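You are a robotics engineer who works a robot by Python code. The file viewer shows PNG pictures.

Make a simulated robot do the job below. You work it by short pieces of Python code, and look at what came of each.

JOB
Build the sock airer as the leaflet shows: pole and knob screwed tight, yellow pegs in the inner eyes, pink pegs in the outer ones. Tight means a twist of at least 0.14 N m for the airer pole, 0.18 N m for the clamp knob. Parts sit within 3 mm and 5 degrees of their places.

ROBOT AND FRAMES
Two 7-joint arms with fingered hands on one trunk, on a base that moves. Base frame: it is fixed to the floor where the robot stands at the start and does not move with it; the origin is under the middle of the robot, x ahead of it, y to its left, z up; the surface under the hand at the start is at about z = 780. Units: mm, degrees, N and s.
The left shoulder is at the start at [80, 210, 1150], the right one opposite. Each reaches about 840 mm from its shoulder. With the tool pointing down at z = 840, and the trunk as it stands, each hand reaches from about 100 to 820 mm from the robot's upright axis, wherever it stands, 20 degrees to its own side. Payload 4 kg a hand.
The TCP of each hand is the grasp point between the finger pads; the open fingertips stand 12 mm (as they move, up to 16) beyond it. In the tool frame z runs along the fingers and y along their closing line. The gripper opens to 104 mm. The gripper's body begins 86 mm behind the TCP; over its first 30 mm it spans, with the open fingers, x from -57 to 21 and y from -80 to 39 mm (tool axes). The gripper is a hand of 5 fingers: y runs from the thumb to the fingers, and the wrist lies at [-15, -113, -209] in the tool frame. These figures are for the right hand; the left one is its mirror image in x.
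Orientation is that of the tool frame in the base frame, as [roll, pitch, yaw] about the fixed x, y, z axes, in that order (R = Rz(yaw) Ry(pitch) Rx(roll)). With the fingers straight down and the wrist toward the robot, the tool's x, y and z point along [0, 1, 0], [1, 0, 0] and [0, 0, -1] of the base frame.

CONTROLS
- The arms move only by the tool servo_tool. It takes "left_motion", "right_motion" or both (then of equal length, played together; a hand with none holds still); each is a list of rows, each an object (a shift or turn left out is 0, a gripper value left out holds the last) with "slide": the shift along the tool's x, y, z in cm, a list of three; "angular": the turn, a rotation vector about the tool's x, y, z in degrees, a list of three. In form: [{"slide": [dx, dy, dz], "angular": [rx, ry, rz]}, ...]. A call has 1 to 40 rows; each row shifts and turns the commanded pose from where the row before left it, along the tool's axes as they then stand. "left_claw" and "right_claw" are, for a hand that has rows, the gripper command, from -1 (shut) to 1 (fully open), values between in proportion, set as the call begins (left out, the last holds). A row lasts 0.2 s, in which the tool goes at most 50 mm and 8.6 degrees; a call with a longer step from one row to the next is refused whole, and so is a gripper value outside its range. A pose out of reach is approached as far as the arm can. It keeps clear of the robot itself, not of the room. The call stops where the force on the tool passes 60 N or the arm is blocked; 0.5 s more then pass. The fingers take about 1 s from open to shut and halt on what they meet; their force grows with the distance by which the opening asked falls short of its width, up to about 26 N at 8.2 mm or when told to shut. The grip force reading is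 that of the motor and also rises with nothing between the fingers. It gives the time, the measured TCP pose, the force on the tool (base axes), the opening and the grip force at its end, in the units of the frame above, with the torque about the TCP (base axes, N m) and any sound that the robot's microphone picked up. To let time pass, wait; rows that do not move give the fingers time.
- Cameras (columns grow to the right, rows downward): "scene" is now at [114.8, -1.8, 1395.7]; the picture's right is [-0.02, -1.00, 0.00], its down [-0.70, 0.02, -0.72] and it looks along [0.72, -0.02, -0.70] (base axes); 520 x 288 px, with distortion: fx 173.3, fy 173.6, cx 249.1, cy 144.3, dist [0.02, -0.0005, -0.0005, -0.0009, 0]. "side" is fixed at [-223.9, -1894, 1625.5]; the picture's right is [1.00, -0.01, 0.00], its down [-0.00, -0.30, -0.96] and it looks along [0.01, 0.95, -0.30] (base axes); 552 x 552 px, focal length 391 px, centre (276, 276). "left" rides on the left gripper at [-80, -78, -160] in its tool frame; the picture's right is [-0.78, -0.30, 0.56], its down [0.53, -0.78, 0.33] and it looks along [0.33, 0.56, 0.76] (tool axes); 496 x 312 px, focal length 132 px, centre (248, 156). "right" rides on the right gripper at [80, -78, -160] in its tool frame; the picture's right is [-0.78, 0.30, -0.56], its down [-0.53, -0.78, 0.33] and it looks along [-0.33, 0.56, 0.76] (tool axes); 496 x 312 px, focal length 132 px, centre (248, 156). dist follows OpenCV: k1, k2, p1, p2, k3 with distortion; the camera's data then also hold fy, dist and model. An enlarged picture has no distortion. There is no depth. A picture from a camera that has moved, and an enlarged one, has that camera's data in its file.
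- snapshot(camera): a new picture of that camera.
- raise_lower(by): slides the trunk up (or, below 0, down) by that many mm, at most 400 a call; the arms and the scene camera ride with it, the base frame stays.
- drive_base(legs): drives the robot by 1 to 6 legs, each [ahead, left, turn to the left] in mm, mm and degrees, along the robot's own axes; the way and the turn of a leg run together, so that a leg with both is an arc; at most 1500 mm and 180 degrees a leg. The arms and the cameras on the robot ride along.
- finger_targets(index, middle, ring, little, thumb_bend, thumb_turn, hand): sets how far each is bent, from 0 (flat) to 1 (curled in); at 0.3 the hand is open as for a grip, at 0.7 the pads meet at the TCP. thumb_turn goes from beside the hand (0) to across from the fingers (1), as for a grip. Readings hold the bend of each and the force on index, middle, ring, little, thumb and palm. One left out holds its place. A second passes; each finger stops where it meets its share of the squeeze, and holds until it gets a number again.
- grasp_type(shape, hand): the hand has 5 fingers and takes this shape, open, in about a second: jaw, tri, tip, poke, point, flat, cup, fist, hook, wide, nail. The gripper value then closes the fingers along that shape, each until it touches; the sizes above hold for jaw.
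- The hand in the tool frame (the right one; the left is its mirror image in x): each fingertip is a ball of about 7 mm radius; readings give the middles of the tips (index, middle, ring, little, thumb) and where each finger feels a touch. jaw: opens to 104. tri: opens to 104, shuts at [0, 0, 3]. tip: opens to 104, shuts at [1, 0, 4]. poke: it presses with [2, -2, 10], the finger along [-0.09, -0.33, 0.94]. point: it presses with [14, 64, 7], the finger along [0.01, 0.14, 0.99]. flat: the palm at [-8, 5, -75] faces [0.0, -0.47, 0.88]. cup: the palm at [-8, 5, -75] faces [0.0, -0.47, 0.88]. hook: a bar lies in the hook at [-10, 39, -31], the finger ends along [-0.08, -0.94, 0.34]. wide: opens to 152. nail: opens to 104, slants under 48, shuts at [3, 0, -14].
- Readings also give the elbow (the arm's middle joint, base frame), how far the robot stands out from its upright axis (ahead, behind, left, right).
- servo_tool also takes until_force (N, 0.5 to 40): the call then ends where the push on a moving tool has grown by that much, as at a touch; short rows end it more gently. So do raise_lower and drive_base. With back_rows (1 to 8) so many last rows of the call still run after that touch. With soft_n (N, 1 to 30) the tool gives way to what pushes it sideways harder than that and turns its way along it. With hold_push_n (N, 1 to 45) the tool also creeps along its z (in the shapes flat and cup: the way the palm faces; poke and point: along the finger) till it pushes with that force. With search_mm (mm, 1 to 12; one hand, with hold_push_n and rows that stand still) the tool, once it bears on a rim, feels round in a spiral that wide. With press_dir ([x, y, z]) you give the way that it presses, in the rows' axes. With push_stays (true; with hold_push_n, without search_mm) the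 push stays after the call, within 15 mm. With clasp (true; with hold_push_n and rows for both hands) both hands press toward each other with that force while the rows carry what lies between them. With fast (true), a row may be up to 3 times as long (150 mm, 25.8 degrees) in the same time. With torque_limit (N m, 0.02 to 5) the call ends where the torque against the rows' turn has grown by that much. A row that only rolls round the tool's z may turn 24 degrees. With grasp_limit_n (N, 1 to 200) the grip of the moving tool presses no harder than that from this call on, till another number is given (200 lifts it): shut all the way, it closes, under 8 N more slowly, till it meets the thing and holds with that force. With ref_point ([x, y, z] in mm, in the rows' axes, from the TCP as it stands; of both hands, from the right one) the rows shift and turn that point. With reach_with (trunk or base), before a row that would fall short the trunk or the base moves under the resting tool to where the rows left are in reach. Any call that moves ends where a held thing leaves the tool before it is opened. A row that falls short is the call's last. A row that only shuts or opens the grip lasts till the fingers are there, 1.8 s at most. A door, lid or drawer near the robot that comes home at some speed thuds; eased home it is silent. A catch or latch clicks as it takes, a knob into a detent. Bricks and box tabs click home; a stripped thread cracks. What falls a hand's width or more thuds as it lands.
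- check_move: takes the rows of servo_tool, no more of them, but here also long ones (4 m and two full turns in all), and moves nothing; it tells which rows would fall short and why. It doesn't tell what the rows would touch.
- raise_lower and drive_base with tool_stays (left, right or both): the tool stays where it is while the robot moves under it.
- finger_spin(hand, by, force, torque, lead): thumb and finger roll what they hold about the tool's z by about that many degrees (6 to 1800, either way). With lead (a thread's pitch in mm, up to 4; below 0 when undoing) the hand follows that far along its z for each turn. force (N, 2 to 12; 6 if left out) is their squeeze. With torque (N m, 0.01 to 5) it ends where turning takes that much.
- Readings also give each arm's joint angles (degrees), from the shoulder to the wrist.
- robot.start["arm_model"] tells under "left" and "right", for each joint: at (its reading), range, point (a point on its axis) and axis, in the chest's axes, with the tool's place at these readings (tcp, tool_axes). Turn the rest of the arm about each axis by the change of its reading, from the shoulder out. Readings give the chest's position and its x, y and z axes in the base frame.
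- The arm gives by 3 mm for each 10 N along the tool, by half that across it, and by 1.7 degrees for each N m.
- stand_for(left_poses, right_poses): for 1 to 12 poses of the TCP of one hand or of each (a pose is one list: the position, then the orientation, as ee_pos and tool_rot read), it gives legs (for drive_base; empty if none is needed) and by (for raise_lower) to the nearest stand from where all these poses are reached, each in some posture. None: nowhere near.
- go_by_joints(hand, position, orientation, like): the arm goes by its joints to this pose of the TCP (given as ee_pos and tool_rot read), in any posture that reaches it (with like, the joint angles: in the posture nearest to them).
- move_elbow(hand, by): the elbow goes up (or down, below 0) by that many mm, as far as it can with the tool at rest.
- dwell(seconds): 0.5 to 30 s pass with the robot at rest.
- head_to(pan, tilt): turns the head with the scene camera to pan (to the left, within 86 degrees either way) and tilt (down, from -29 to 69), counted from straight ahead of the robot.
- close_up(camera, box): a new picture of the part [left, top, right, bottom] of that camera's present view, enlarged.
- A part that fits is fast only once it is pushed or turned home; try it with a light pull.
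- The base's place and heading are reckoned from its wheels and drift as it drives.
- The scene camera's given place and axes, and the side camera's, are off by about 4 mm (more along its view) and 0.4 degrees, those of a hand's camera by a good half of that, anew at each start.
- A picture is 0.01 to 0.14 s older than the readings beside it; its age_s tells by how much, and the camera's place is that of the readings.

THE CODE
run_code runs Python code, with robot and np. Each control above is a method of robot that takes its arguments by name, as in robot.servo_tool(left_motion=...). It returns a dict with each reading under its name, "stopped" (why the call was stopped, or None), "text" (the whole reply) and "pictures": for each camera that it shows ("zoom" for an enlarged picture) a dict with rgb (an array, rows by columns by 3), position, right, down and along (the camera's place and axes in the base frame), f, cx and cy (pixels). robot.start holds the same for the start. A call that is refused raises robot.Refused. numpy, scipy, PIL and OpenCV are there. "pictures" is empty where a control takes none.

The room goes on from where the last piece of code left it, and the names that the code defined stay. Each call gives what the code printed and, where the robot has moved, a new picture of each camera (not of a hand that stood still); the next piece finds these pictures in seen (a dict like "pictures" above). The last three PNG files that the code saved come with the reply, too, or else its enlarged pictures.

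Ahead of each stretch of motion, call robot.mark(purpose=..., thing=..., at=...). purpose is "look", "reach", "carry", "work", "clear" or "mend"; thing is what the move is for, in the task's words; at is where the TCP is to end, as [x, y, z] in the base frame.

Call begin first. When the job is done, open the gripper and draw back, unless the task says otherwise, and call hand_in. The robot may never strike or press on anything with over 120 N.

Request:
begin()

```text
The code runs in /workdir/runs/start0.
t: 0.0
left_ee_pos: [529.7, 278.7, 1029.7]
left_tool_rot: [-179.9, 0.1, 90.0]
left_contact_force: [0.4, -0.2, -0.5]
left_wrist_torque: [0.02, 0.02, 0.04]
left_opening: 103.9
left_grasp_force: 0.0
left_shape: jaw
left_bend: [0.3, 0.3, 0.3, 0.3, 0.3, 0.97]
left_finger forces: [0.1, 0.1, 0.0, 0.0, 0.1, 0.1]
left_fingertips: [[-6.2, 57.6, 3.2], [10.9, 59.3, 4.5], [28.1, 60.0, -0.2], [42.7, 56.9, -19.3], [1.2, -59.2, 1.7]]
left_joint angles: [27.0, 55.8, -16.6, 99.8, 23.6, -114.5, 4.7]
left_elbow: [292.7, 320.4, 966.1]
right_ee_pos: [554.1, -259.9, 1020.8]
right_tool_rot: [-179.9, -0.1, 90.0]
right_contact_force: [-0.3, -0.2, -0.4]
right_wrist_torque: [-0.01, -0.04, -0.03]
right_opening: 103.9
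right_grasp_force: 0.0
right_shape: jaw
right_bend: [0.3, 0.3, 0.3, 0.3, 0.3, 0.97]
right_finger forces: [0.0, 0.0, 0.0, 0.0, 0.0, 0.1]
right_fingertips: [[5.7, 58.0, 2.6], [-10.7, 59.5, 4.1], [-28.6, 58.5, -0.4], [-42.7, 57.1, -18.9], [-0.5, -59.5, 1.5]]
right_joint angles: [12.4, 54.4, -2.6, 95.6, 9.0, -113.0, -3.9]
right_elbow: [308.9, -261.6, 959.3]
trunk travel left (down, up): [-525.0, 315.0]
robot x, y, heading: [-3.4, 2.0, 0.1]
stands out: [630.0, 270.0, 383.0, 323.0]
chest position: [1.3, 0.3, 1152.0]
chest axes: [[1.0, 0.0, -0.0015], [0.0, 1.0, -0.0001], [0.0015, 0.0001, 1.0]]
head pan, tilt: [-1.3, 44.2]
at 0 s; pictures: scene, right, left, side
```

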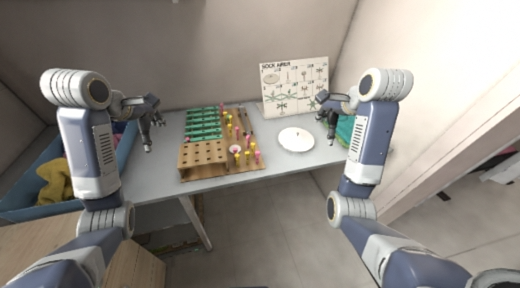

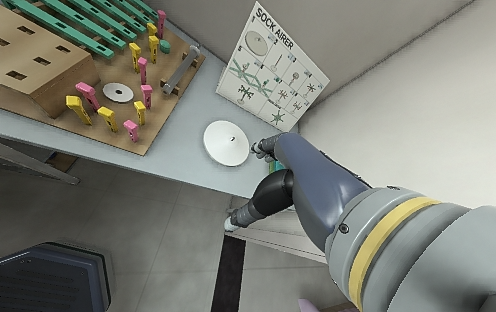

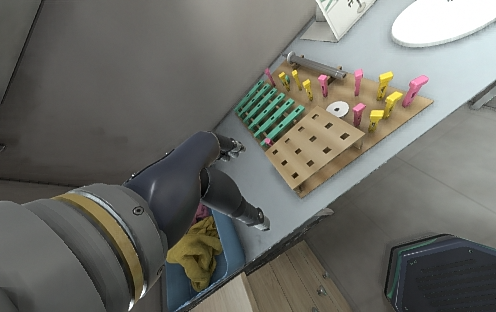

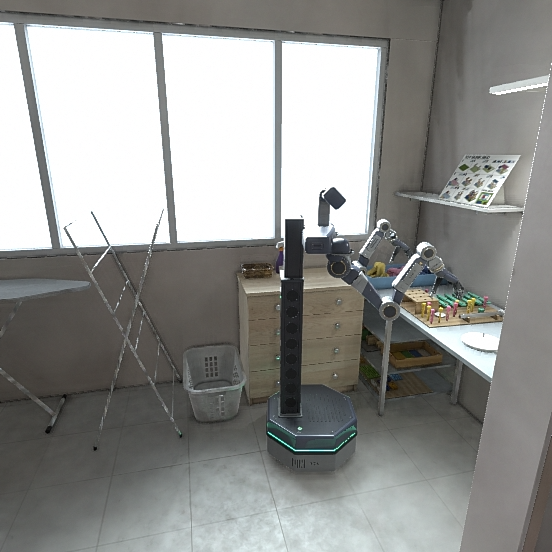

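```python
from PIL import Image
import os
def save(p, name, scale=1):
    im = Image.fromarray(np.asarray(p['rgb']).astype(np.uint8))
    if scale!=1: im = im.resize((int(im.width*scale), int(im.height*scale)), Image.LANCZOS)
    im.save(name)
r = robot.close_up(camera='scene', box=[252,50,340,125])
p=r['pictures']['zoom']; print({k:(v if k!='rgb' else v.shape) for k,v in p.items()}); save(p,'leaf_scene.png')
leaf_scene=p
r = robot.close_up(camera='right', box=[210,0,340,135])
p=r['pictures']['zoom']; print({k:(v if k!='rgb' else v.shape) for k,v in p.items()}); save(p,'leaf_right.png')
r = robot.close_up(camera='scene', box=[170,95,275,190])
p=r['pictures']['zoom']; print({k:(v if k!='rgb' else v.shape) for k,v in p.items()}); save(p,'parts_scene.png')
parts_scene=p
print(r['text'])
print(robot.start.keys())
print(robot.start['arm_model'])
```

```text
{'position': array([ 114.8,   -1.8, 1395.7]), 'right': array([-2.280e-02, -9.997e-01,  1.000e-04]), 'down': array([-0.698 ,  0.0158, -0.7159]), 'along': array([ 0.7157, -0.0164, -0.6982]), 'f': 673.3, 'cx': 78.4, 'cy': 363.3, 'age_s': 0.036, 'rgb': (289, 520, 3)}
{'position': array([ 476.7, -179.8, 1179.1]), 'right': array([ 0.298 , -0.7764,  0.5554]), 'down': array([-0.7773, -0.5351, -0.3309]), 'along': array([ 0.5541, -0.3331, -0.7629]), 'f': 304.5, 'cx': 185.6, 'cy': 360.5, 'age_s': 0.036, 'rgb': (312, 496, 3)}
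{'position': array([ 114.8,   -1.8, 1395.7]), 'right': array([-2.280e-02, -9.997e-01,  1.000e-04]), 'down': array([-0.698 ,  0.0158, -0.7159]), 'along': array([ 0.7157, -0.0164, -0.6982]), 'f': 528.9, 'cx': 340.4, 'cy': 149.8, 'age_s': 0.036, 'rgb': (289, 520, 3)}
3.05 times; it has an f, cx and cy of its own
dict_keys(['stopped', 'text', 't', 'left_ee_pos', 'left_tool_rot', 'left_contact_force', 'left_wrist_torque', 'left_opening', 'left_grasp_force', 'left_shape', 'left_bend', 'left_finger forces', 'left_fingertips', 'left_joint angles', 'left_elbow', 'right_ee_pos', 'right_tool_rot', 'right_contact_force', 'right_wrist_torque', 'right_opening', 'right_grasp_force', 'right_shape', 'right_bend', 'right_finger forces', 'right_fingertips', 'right_joint angles', 'right_elbow', 'trunk travel left (down, up)', 'robot x, y, heading', 'stands out', 'chest position', 'chest axes', 'head pan, tilt', 'pictures', 'arm_model'])
{'left': {'at': [27.01, 55.85, -16.62, 99.83, 23.64, -114.5, 4.71], 'range': [[-107.0, 107.0], [-66.0, 124.0], [-147.0, 147.0], [2.0, 147.0], [-164.0, 164.0], [-115.0, 115.0], [-172.0, 172.0]], 'point': [[78.2, 209.9, 68.6], [78.3, 209.9, -1.4], [144.7, 243.7, -51.8], [287.6, 322.9, -185.4], [316.4, 308.3, -92.8], [412.9, 293.1, 86.3], [455.1, 293.1, 30.5]], 'axis': [[-0.0015, -0.0001, 1.0], [0.4541, -0.891, 0.0006], [-0.7381, -0.3758, 0.5603], [0.2924, -0.9266, -0.2363], [-0.473, 0.0746, -0.8779], [-0.0654, -0.9966, -0.0495], [-0.6034, 0.0, 0.7975]], 'slides': [False, False, False, False, False, False, False], 'tcp': [526.8, 278.1, -122.7], 'tool_axes': [[0.0, 1.0, 0.0], [1.0, 0.0, 0.002], [0.002, 0.0, -1.0]]}, 'right': {'at': [12.41, 54.4, -2.64, 95.56, 9.0, -112.98, -3.87], 'range': [[-107.0, 107.0], [-66.0, 124.0], [-147.0, 147.0], [2.0, 147.0], [-164.0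, 164.0], [-115.0, 115.0], [-172.0, 172.0]], 'point': [[78.2, -210.1, 68.5], [78.3, -210.1, -1.5], [149.9, -225.8, -53.7], [305.3, -260.9, -192.0], [336.0, -263.3, -98.9], [437.4, -276.1, 77.6], [479.6, -276.1, 21.8]], 'axis': [[0.0015, 0.0001, -1.0], [-0.2149, -0.9766, -0.0004], [0.7949, -0.1747, -0.581], [-0.1886, -0.9814, 0.0371], [0.4969, -0.0628, 0.8655], [-0.0538, -0.9977, -0.0415], [0.6033, 0.0006, -0.7975]], 'slides': [False, False, False, False, False, False, False], 'tcp': [551.3, -260.9, -131.4], 'tool_axes': [[0.0, 1.0, 0.0008], [1.0, 0.0, 0.0019], [0.0019, 0.0008, -1.0]]}}
at 0 s; pictures: leaf_scene.png, leaf_right.png, parts_scene.png
```

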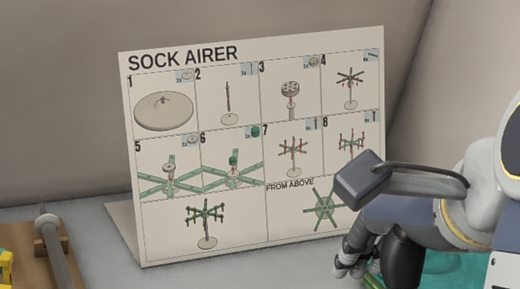

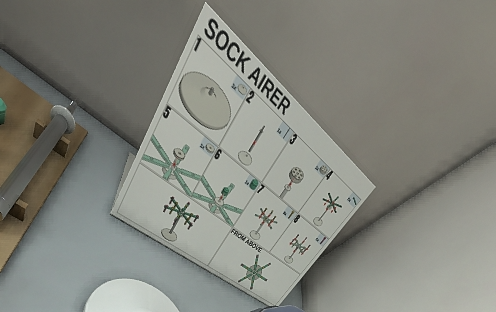

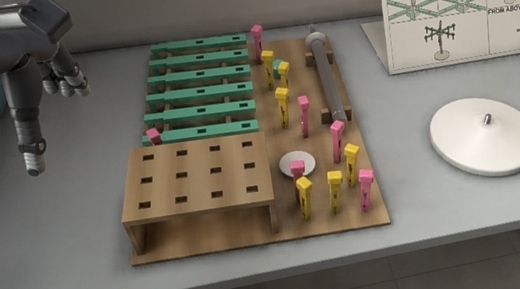

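```python
def zoom(cam, box, name=None, scale=1):
    r = robot.close_up(camera=cam, box=[float(b) for b in box])
    p = r['pictures']['zoom']
    if name: save(p,name,scale)
    return p
p=zoom('scene',[258,60,298,82],'a.png',2)
p=zoom('scene',[288,56,328,78],'b.png',2)
p=zoom('scene',[260,80,300,102],'c.png',2)
print(p['f'],p['rgb'].shape)
```

```text
2256.4 (289, 520, 3)
at 0 s; pictures: a.png, b.png, c.png
```

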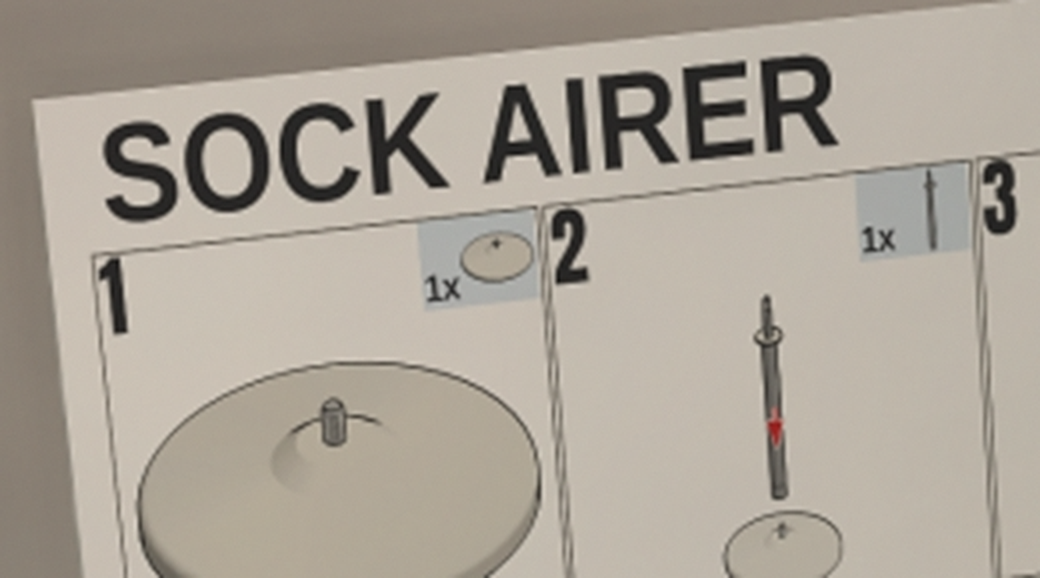

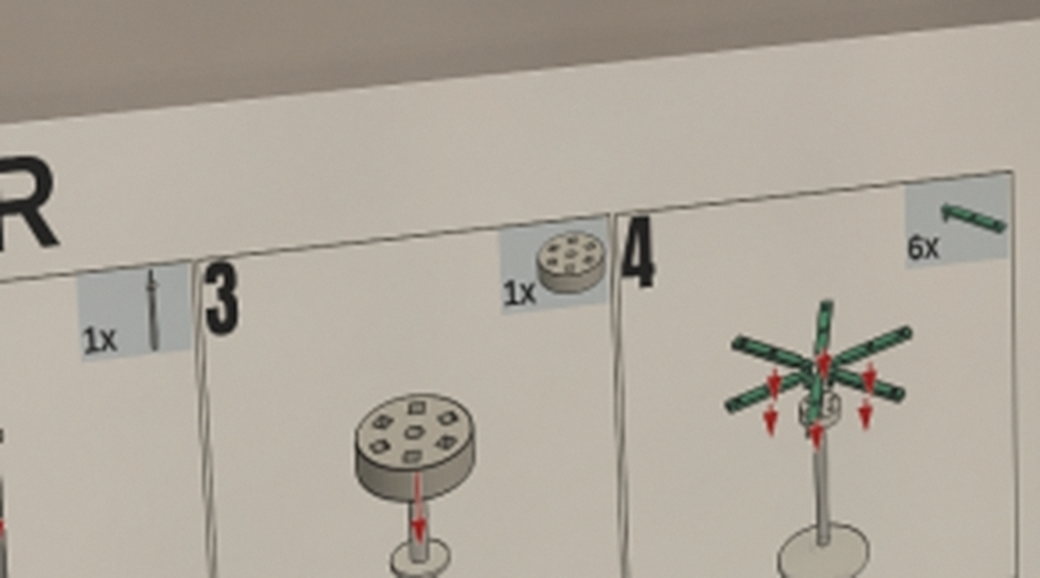

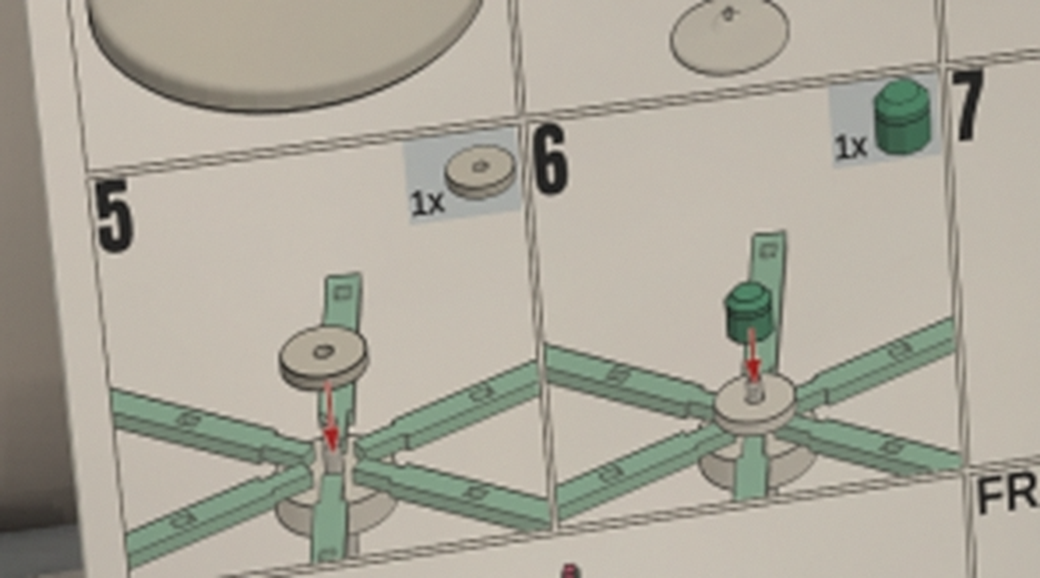

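```python
p=zoom('scene',[290,76,330,98],'a.png',2)
p=zoom('scene',[262,96,302,118],'b.png',2)
p=zoom('right',[260,85,330,135],'c.png',2)
```

```text
at 0 s; pictures: a.png, b.png, c.png
```

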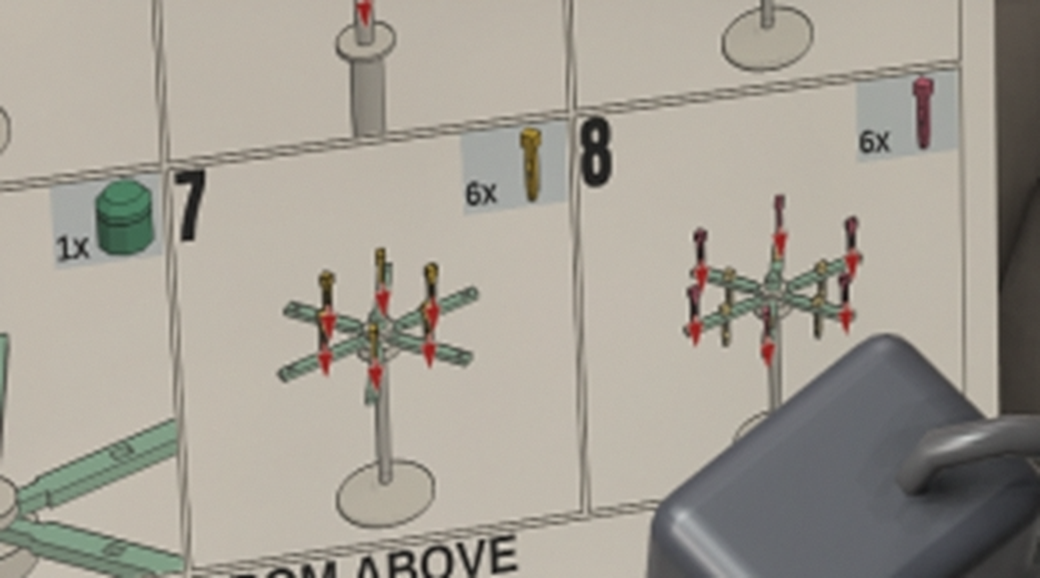

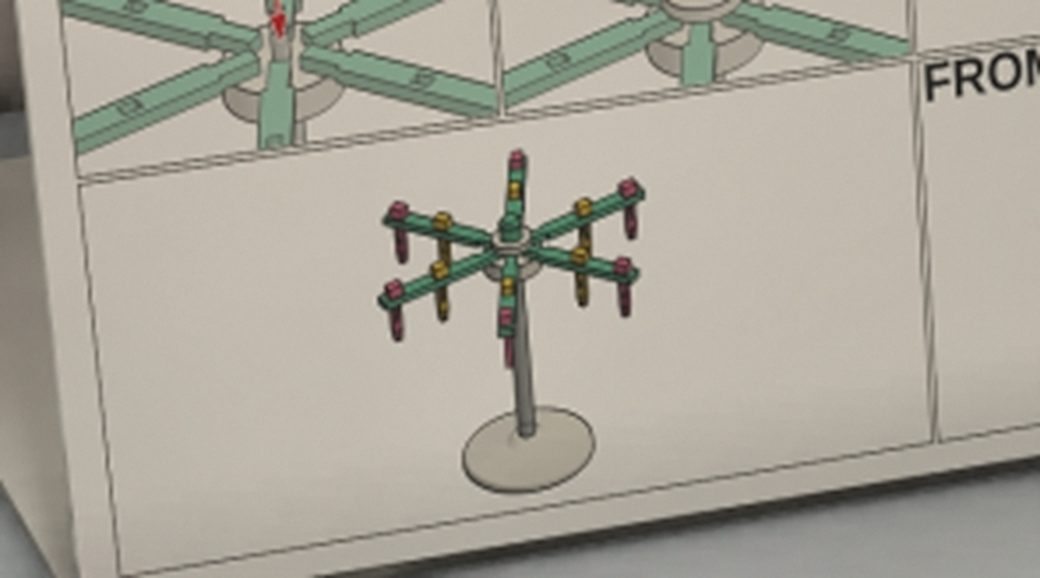

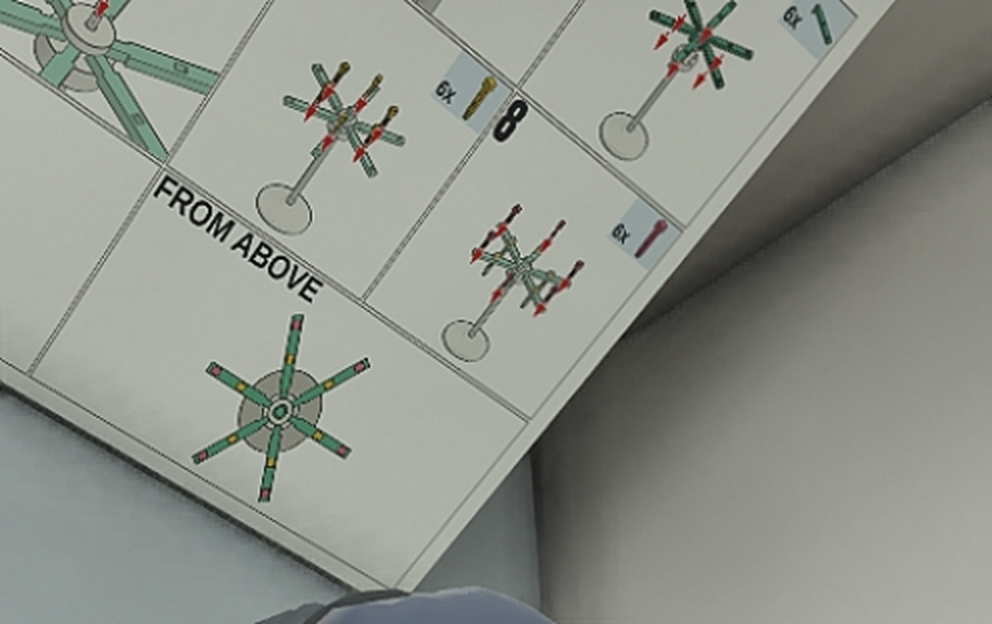

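```python
p=zoom('scene',[178,100,238,145],'a.png',2)
p=zoom('scene',[212,98,272,145],'b.png',2)
p=zoom('scene',[215,135,275,175],'c.png',2)
```

```text
at 0 s; pictures: a.png, b.png, c.png
```

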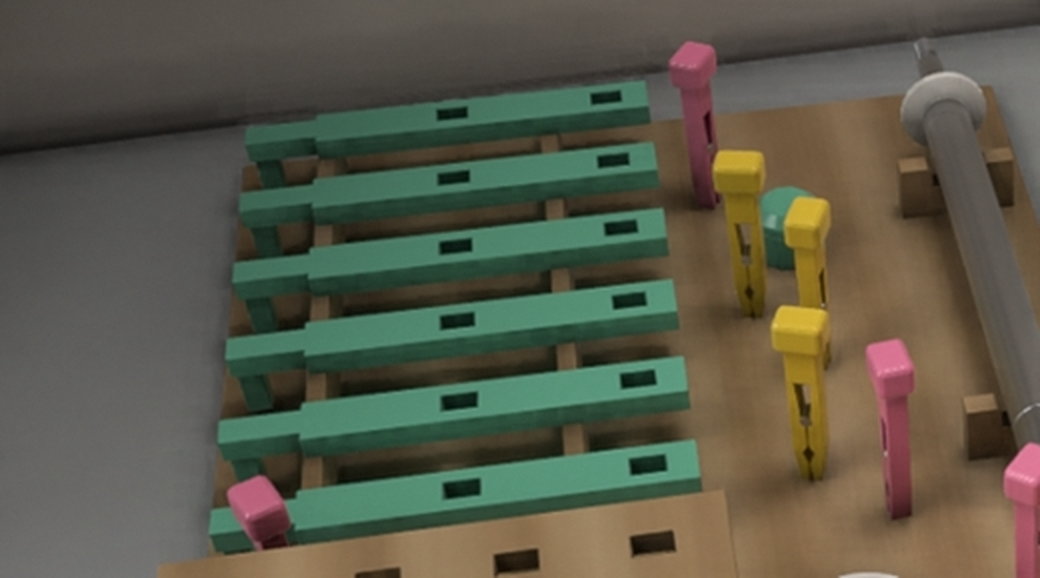

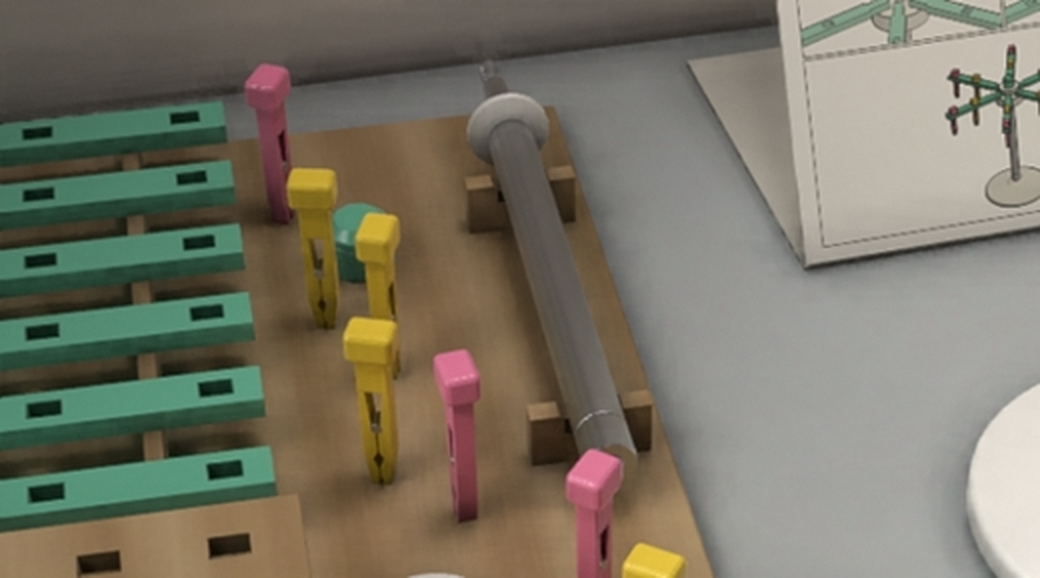

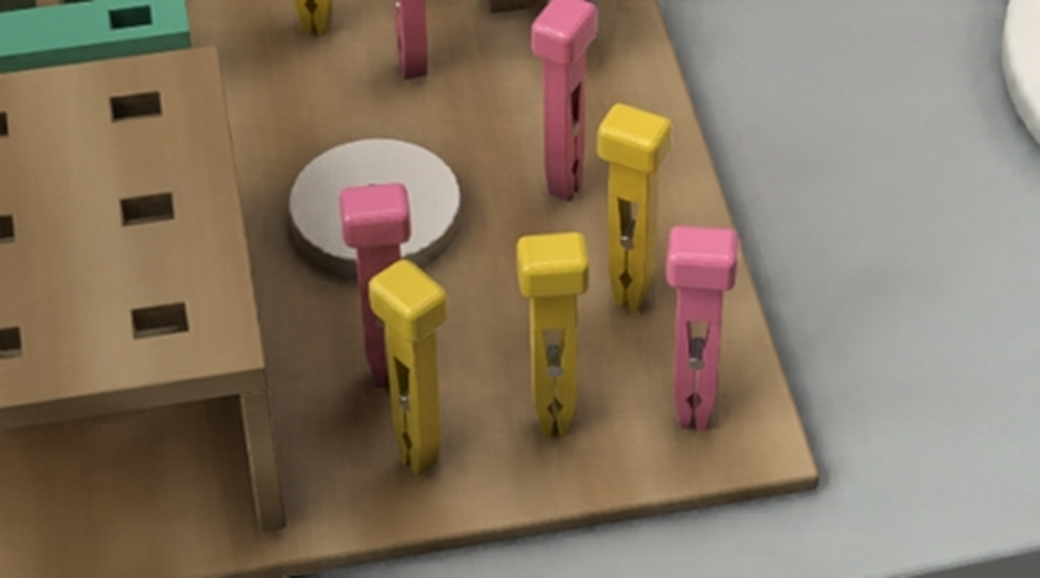

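```python
p=zoom('right',[50,0,210,160],'a.png',2)
p=zoom('left',[225,45,440,200],'b.png',2)
p=zoom('side',[400,270,520,365],'c.png',1.5)
```

```text
at 0 s; pictures: a.png, b.png, c.png
```

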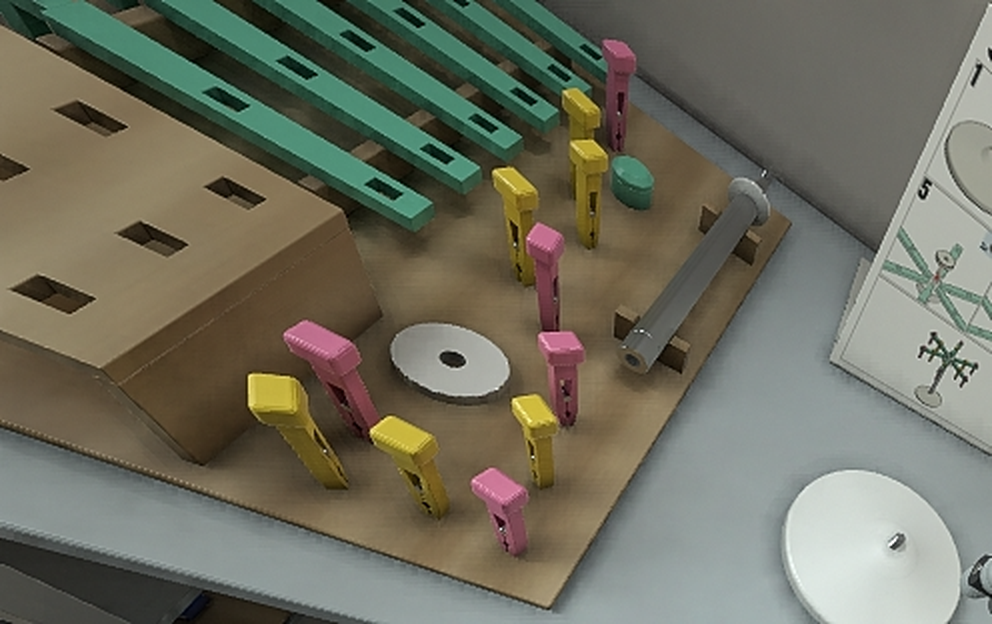

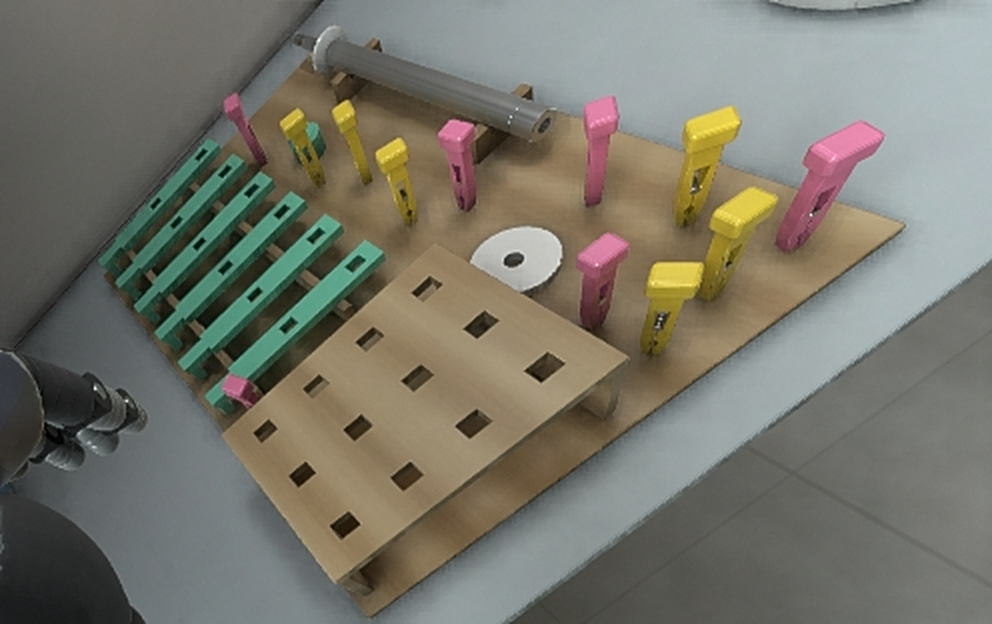

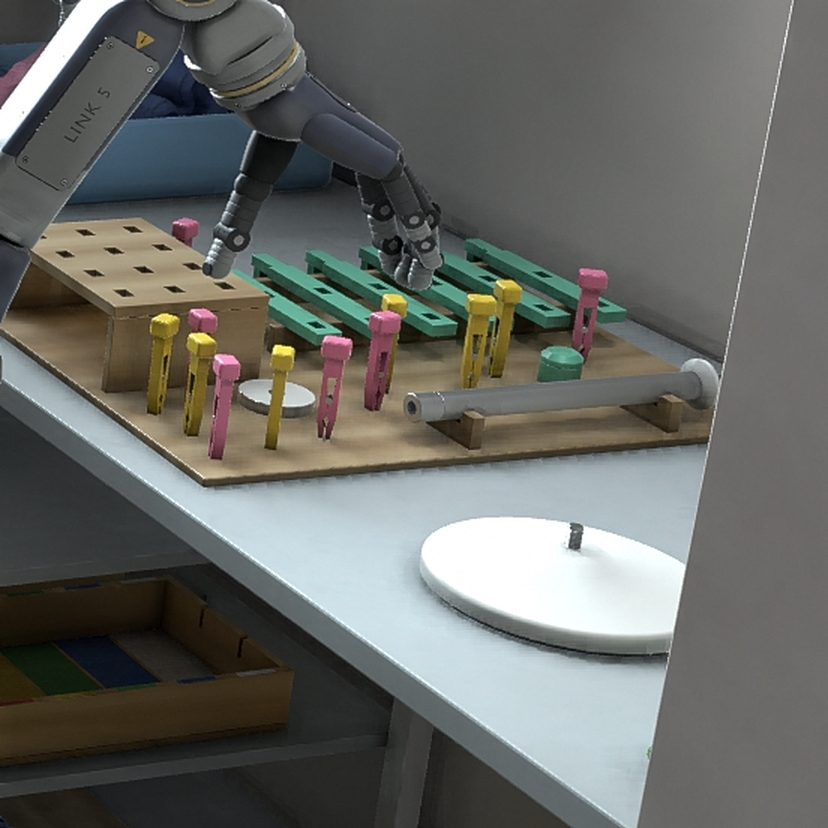

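```python
p=zoom('scene',[110,90,230,210],'a.png',2)
p=zoom('scene',[260,100,380,180],'b.png',2)
p=zoom('scene',[172,135,232,190],'c.png',2)
```

```text
at 0 s; pictures: a.png, b.png, c.png
```

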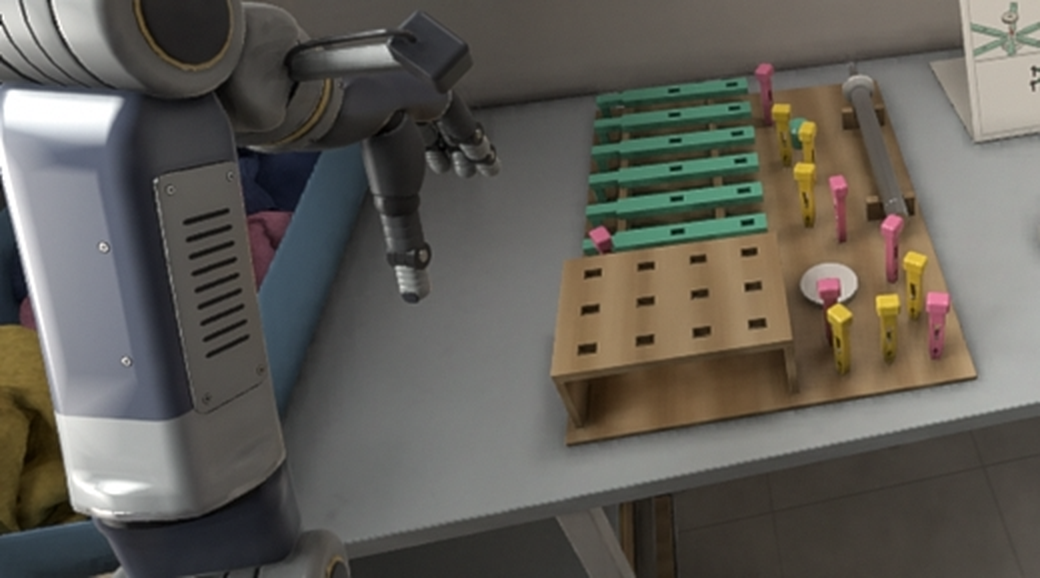

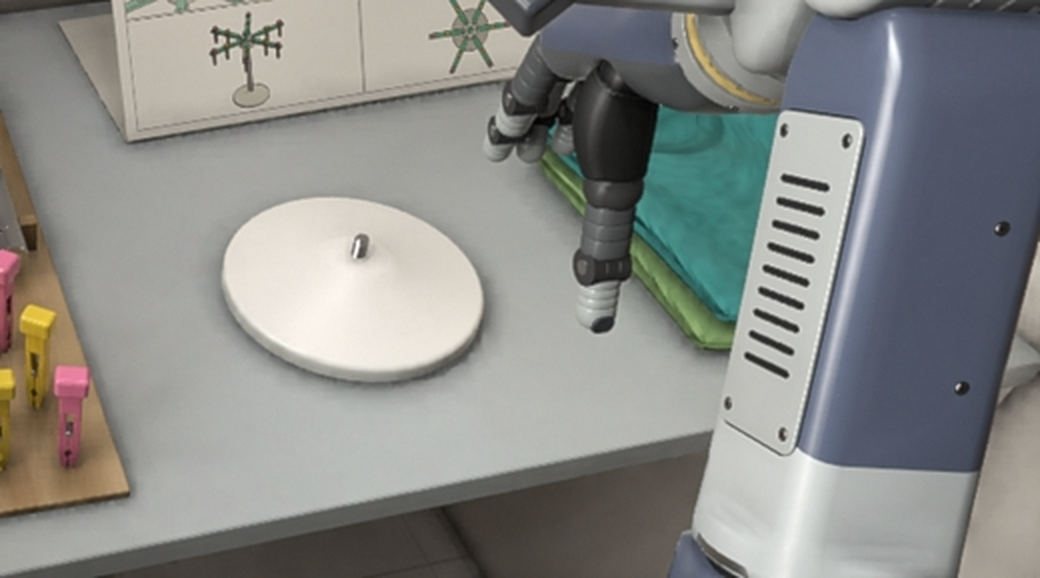

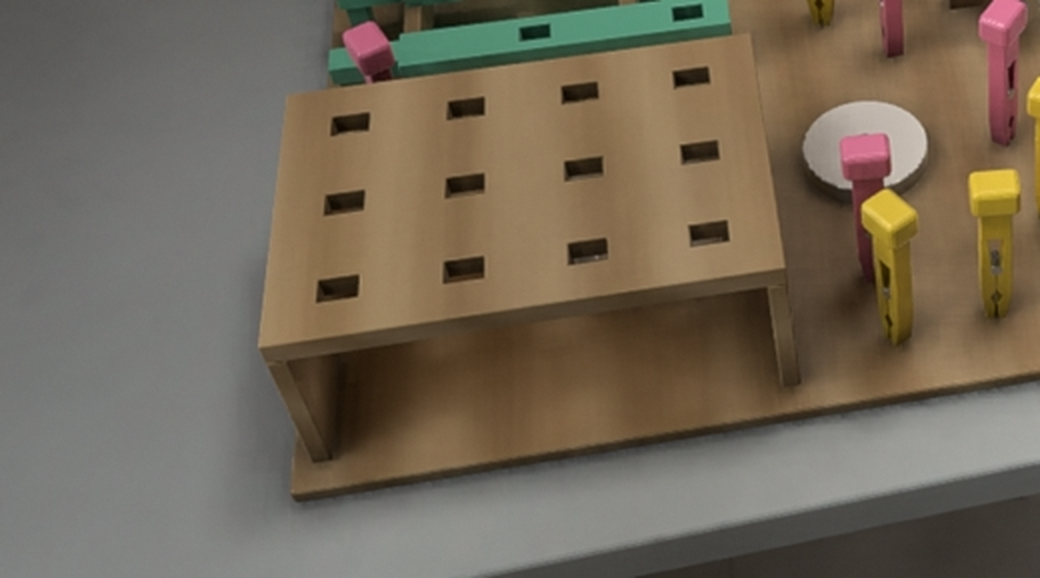

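```python
p=zoom('right',[0,0,110,130],'a.png',2)
p=zoom('left',[150,100,380,300],'b.png',2)
p=zoom('side',[340,240,460,360],'c.png',1.8)
```

```text
at 0 s; pictures: a.png, b.png, c.png
```

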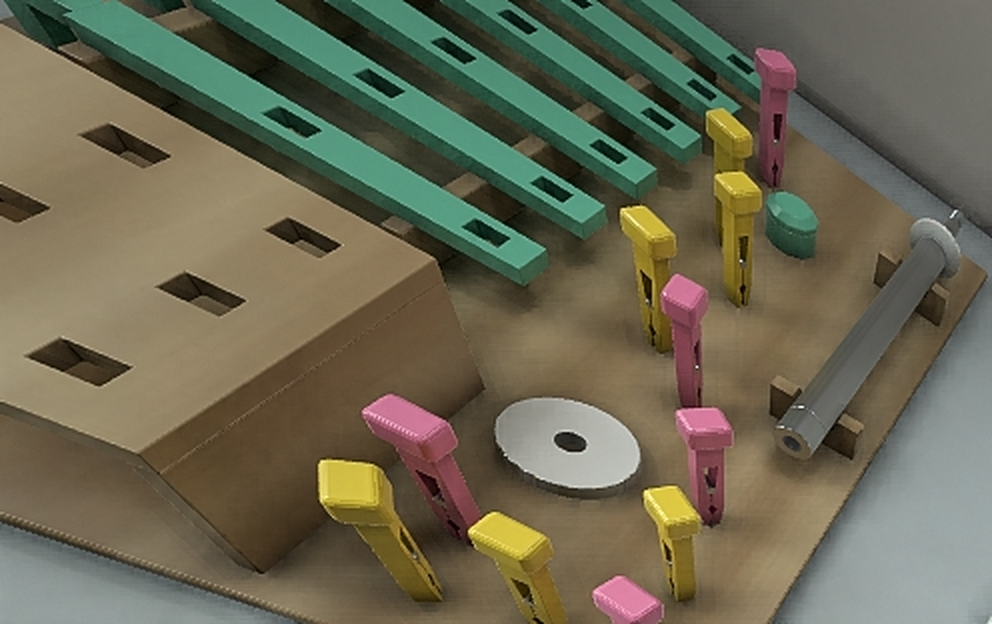

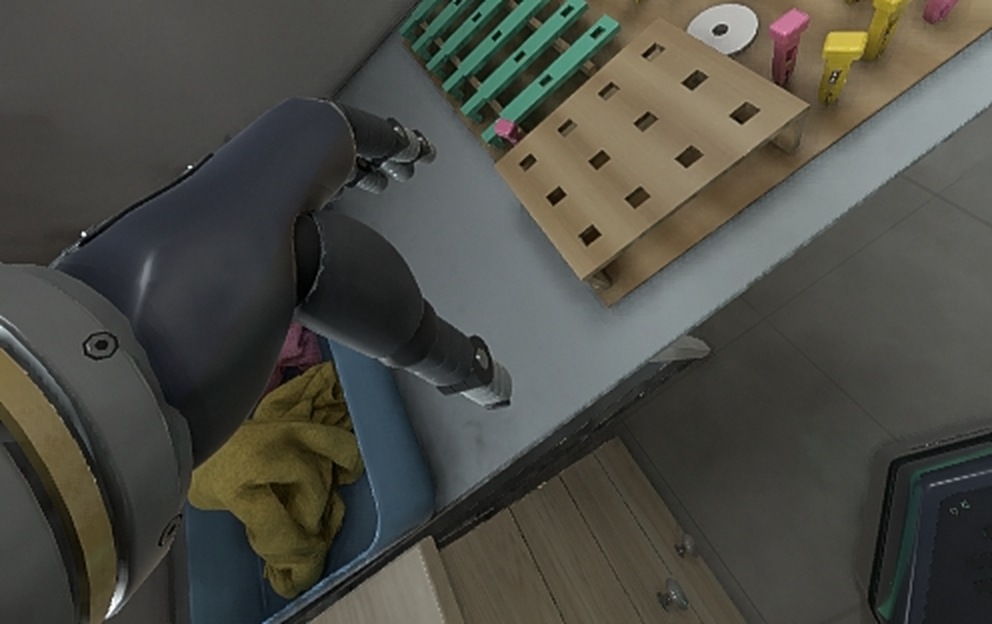

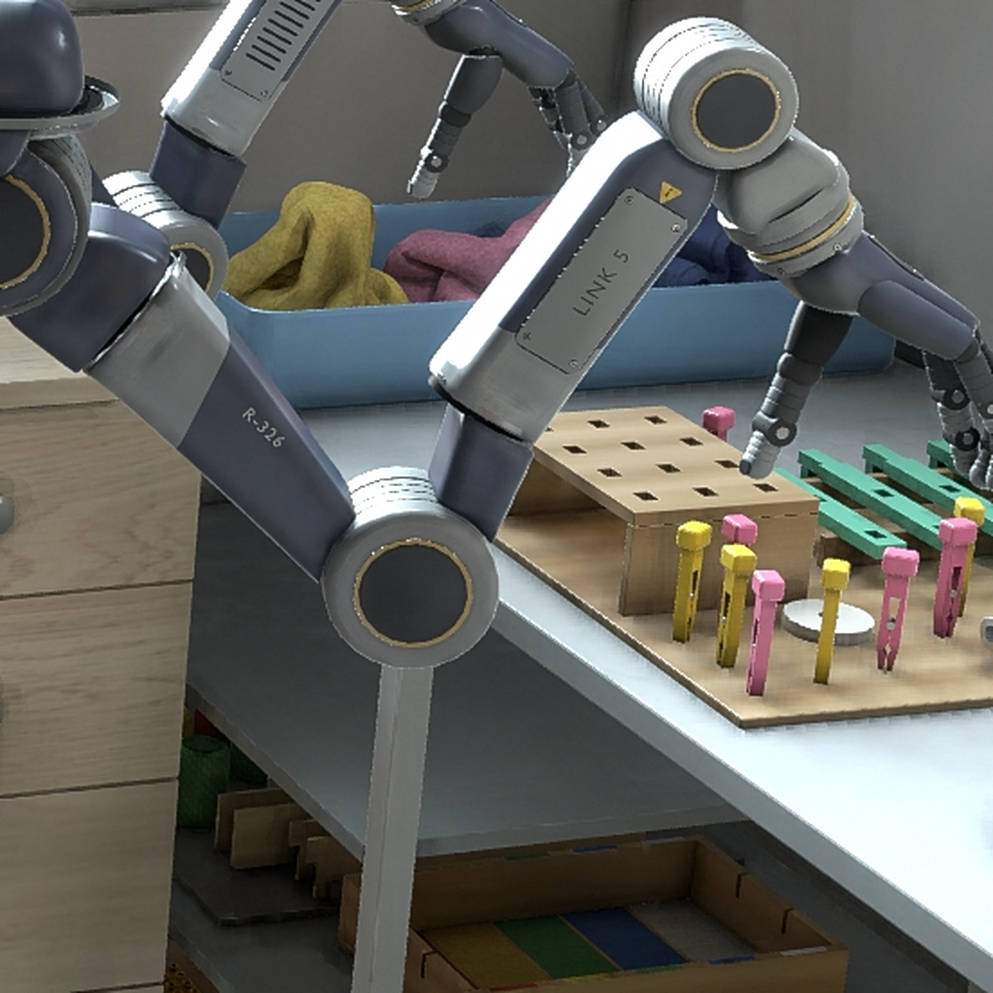

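```python
p=zoom('scene',[190,140,226,166],'a.png',2)
p=zoom('left',[265,100,365,195],'b.png',2)
p=zoom('right',[0,0,90,100],'c.png',2)
```

```text
at 0 s; pictures: a.png, b.png, c.png
```

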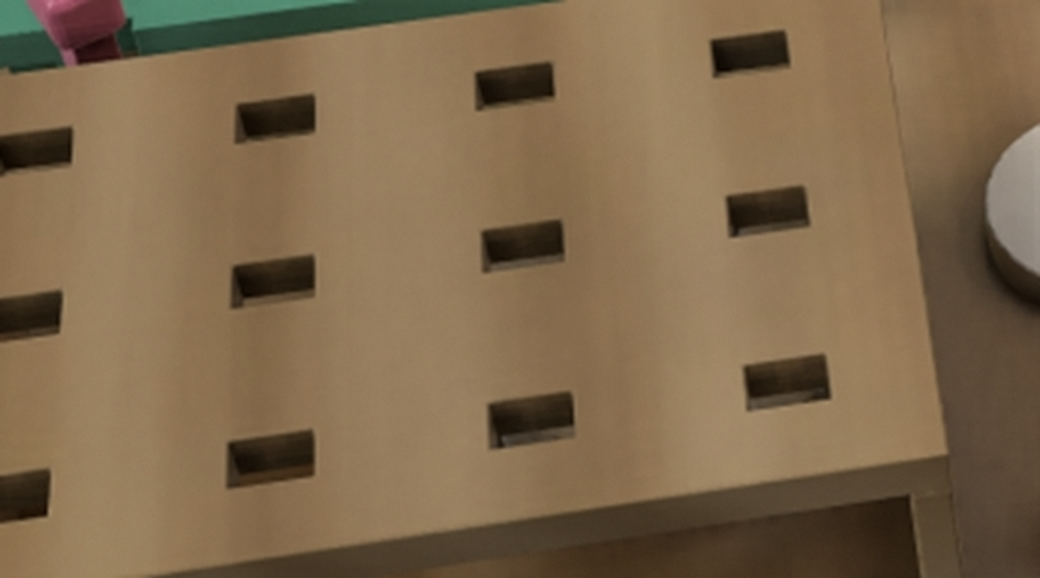

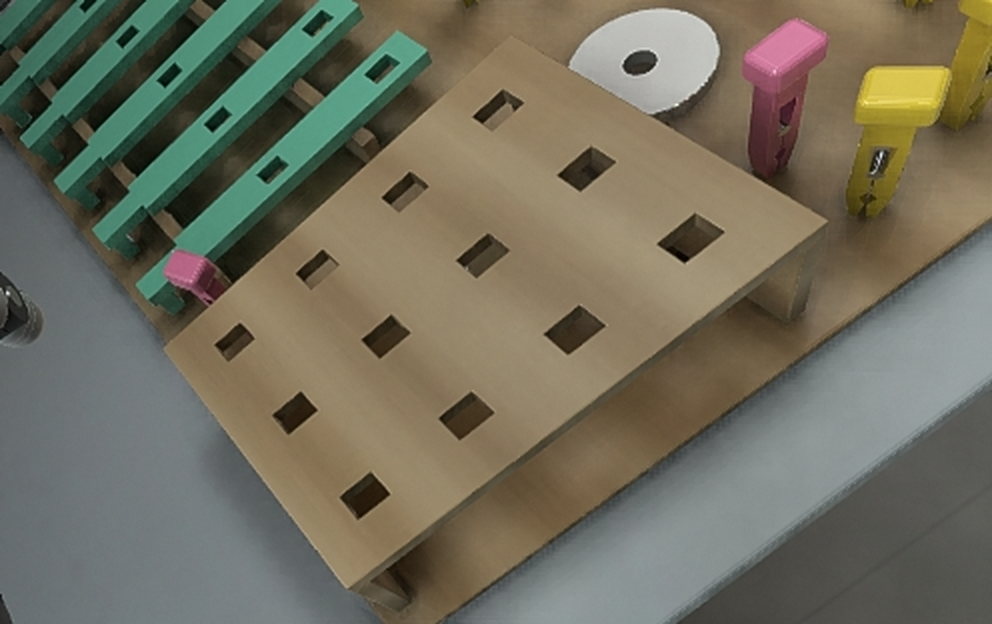

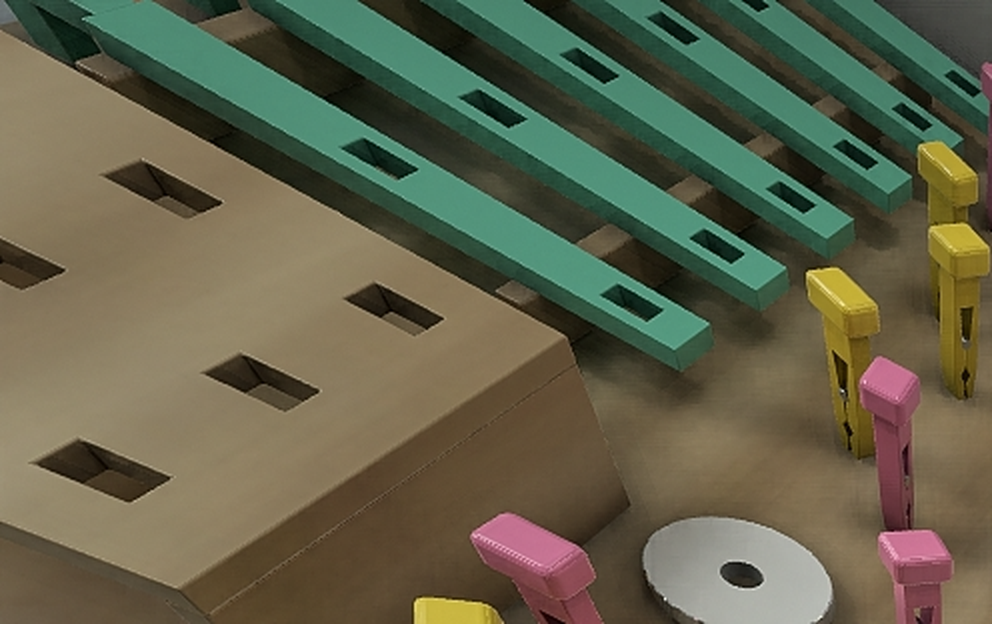

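```python
import cv2
from scipy.spatial.transform import Rotation as Rot
np.set_printoptions(precision=2, suppress=True, linewidth=160)
def ray(p,u,v,s=1):
    # u,v in the picture saved with scale s
    u=(u+0.5)/s-0.5; v=(v+0.5)/s-0.5
    x=(u-p['cx'])/p['f']; y=(v-p['cy'])/p.get('fy',p['f'])
    if 'dist' in p and p['dist'] is not None:
        K=np.array([[p['f'],0,p['cx']],[0,p.get('fy',p['f']),p['cy']],[0,0,1.]])
        x,y=cv2.undistortPoints(np.array([[[u,v]]],float),K,np.array(p['dist'],float)).ravel()
    d=x*np.array(p['right'])+y*np.array(p['down'])+np.array(p['along'])
    return np.array(p['position'],float), d/np.linalg.norm(d)
def onz(p,u,v,z,s=1):
    o,d=ray(p,u,v,s); return o+d*(z-o[2])/d[2]
def proj(p,X,s=1):
    X=np.atleast_2d(np.array(X,float))-p['position']
    z=X@p['along']; u=p['cx']+p['f']*(X@p['right'])/z; v=p['cy']+p.get('fy',p['f'])*(X@p['down'])/z
    return np.squeeze(np.stack([(u+0.5)*s-0.5,(v+0.5)*s-0.5],-1))
def tri(rays):
    A=np.zeros((3,3)); b=np.zeros(3)
    for o,d in rays:
        M=np.eye(3)-np.outer(d,d); A+=M; b+=M@o
    X=np.linalg.solve(A,b)
    return X,[float(np.linalg.norm((np.eye(3)-np.outer(d,d))@(X-o))) for o,d in rays]
S1=zoom('scene',[172,135,232,190]); L1=zoom('left',[265,100,365,195]); R1=zoom('right',[0,0,90,100])
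S2=zoom('scene',[190,140,226,166])
S3=zoom('scene',[215,135,275,175]); R2=zoom('right',[50,0,210,160]); L2=zoom('left',[225,45,440,200]); D1=zoom('side',[400,270,520,365])
# rack corners
print('rack FR', tri([ray(S1,785,267,2),ray(L1,828,220,2),ray(R1,180,588,2)]))
print('rack BR', tri([ray(S1,750,34,2),ray(L1,512,36,2),ray(R1,567,337,2)]))
print('rack FL', tri([ray(S1,259,346,2),ray(L1,348,589,2)]))
print('rack BL', tri([ray(S1,287,97,2),ray(L1,164,348,2)]))
print('tray FR', tri([ray(S3,818,478,2),ray(R2,552,604,2),ray(L2,905,226,2),ray(D1,207,482,1.5)]))
for z in (785,795,805):
    print(z,'speck', onz(S2,535,440,z,2), onz(S2,795,400,z,2), onz(L1,465,268,z,2))
```

```text
rack FR (array([567.23,  74.29, 861.56]), [3.557682153590125, 0.8421871662830439, 3.4522741062026077])
rack BR (array([698.64,  98.1 , 861.21]), [4.418729113930042, 0.753853556036322, 3.9311397766530924])
rack FL (array([530.77, 261.83, 870.69]), [0.1930523618392092, 0.1930523618390833])
rack BL (array([657.29, 283.8 , 873.56]), [0.04660848575389522, 0.04660848575390783])
tray FR (array([581.33, -84.05, 788.97]), [3.6391527944996533, 3.8240049638635685, 2.279903488574035, 6.113299832031743])
785 speck [642.62 172.62 785.  ] [652.43 119.64 785.  ] [658.47 159.04 785.  ]
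795 speck [633.97 169.77 795.  ] [643.63 117.66 795.  ] [653.34 159.98 795.  ]
805 speck [625.33 166.91 805.  ] [634.83 115.67 805.  ] [648.21 160.93 805.  ]
at 0 s; pictures: 031_zoom.png, 032_zoom.png, 033_zoom.png
```

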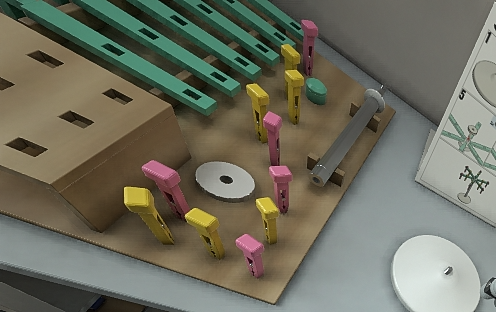

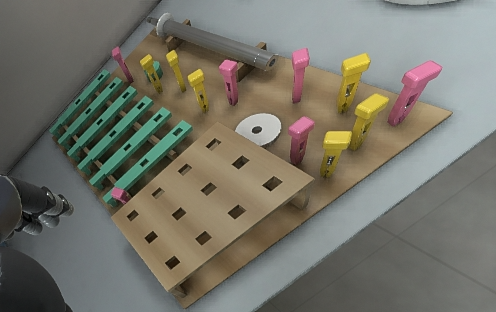

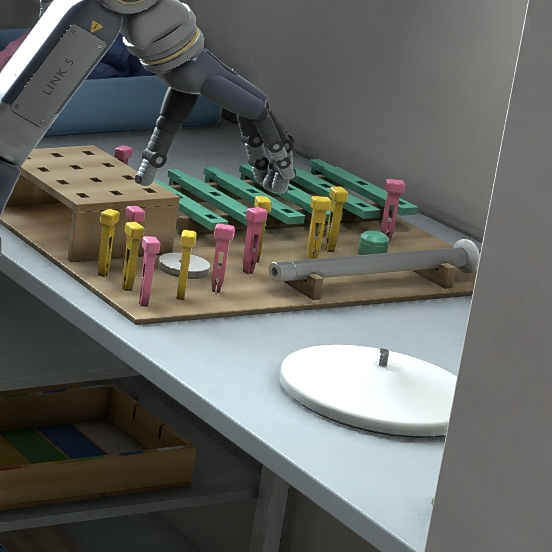

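```python
p=zoom('left',[290,108,350,150],'a.png',2)
p=zoom('side',[400,300,450,335],'b.png',1.8)
p=zoom('scene',[180,136,200,150],'c.png',2)
```

```text
at 0 s; pictures: a.png, b.png, c.png
```

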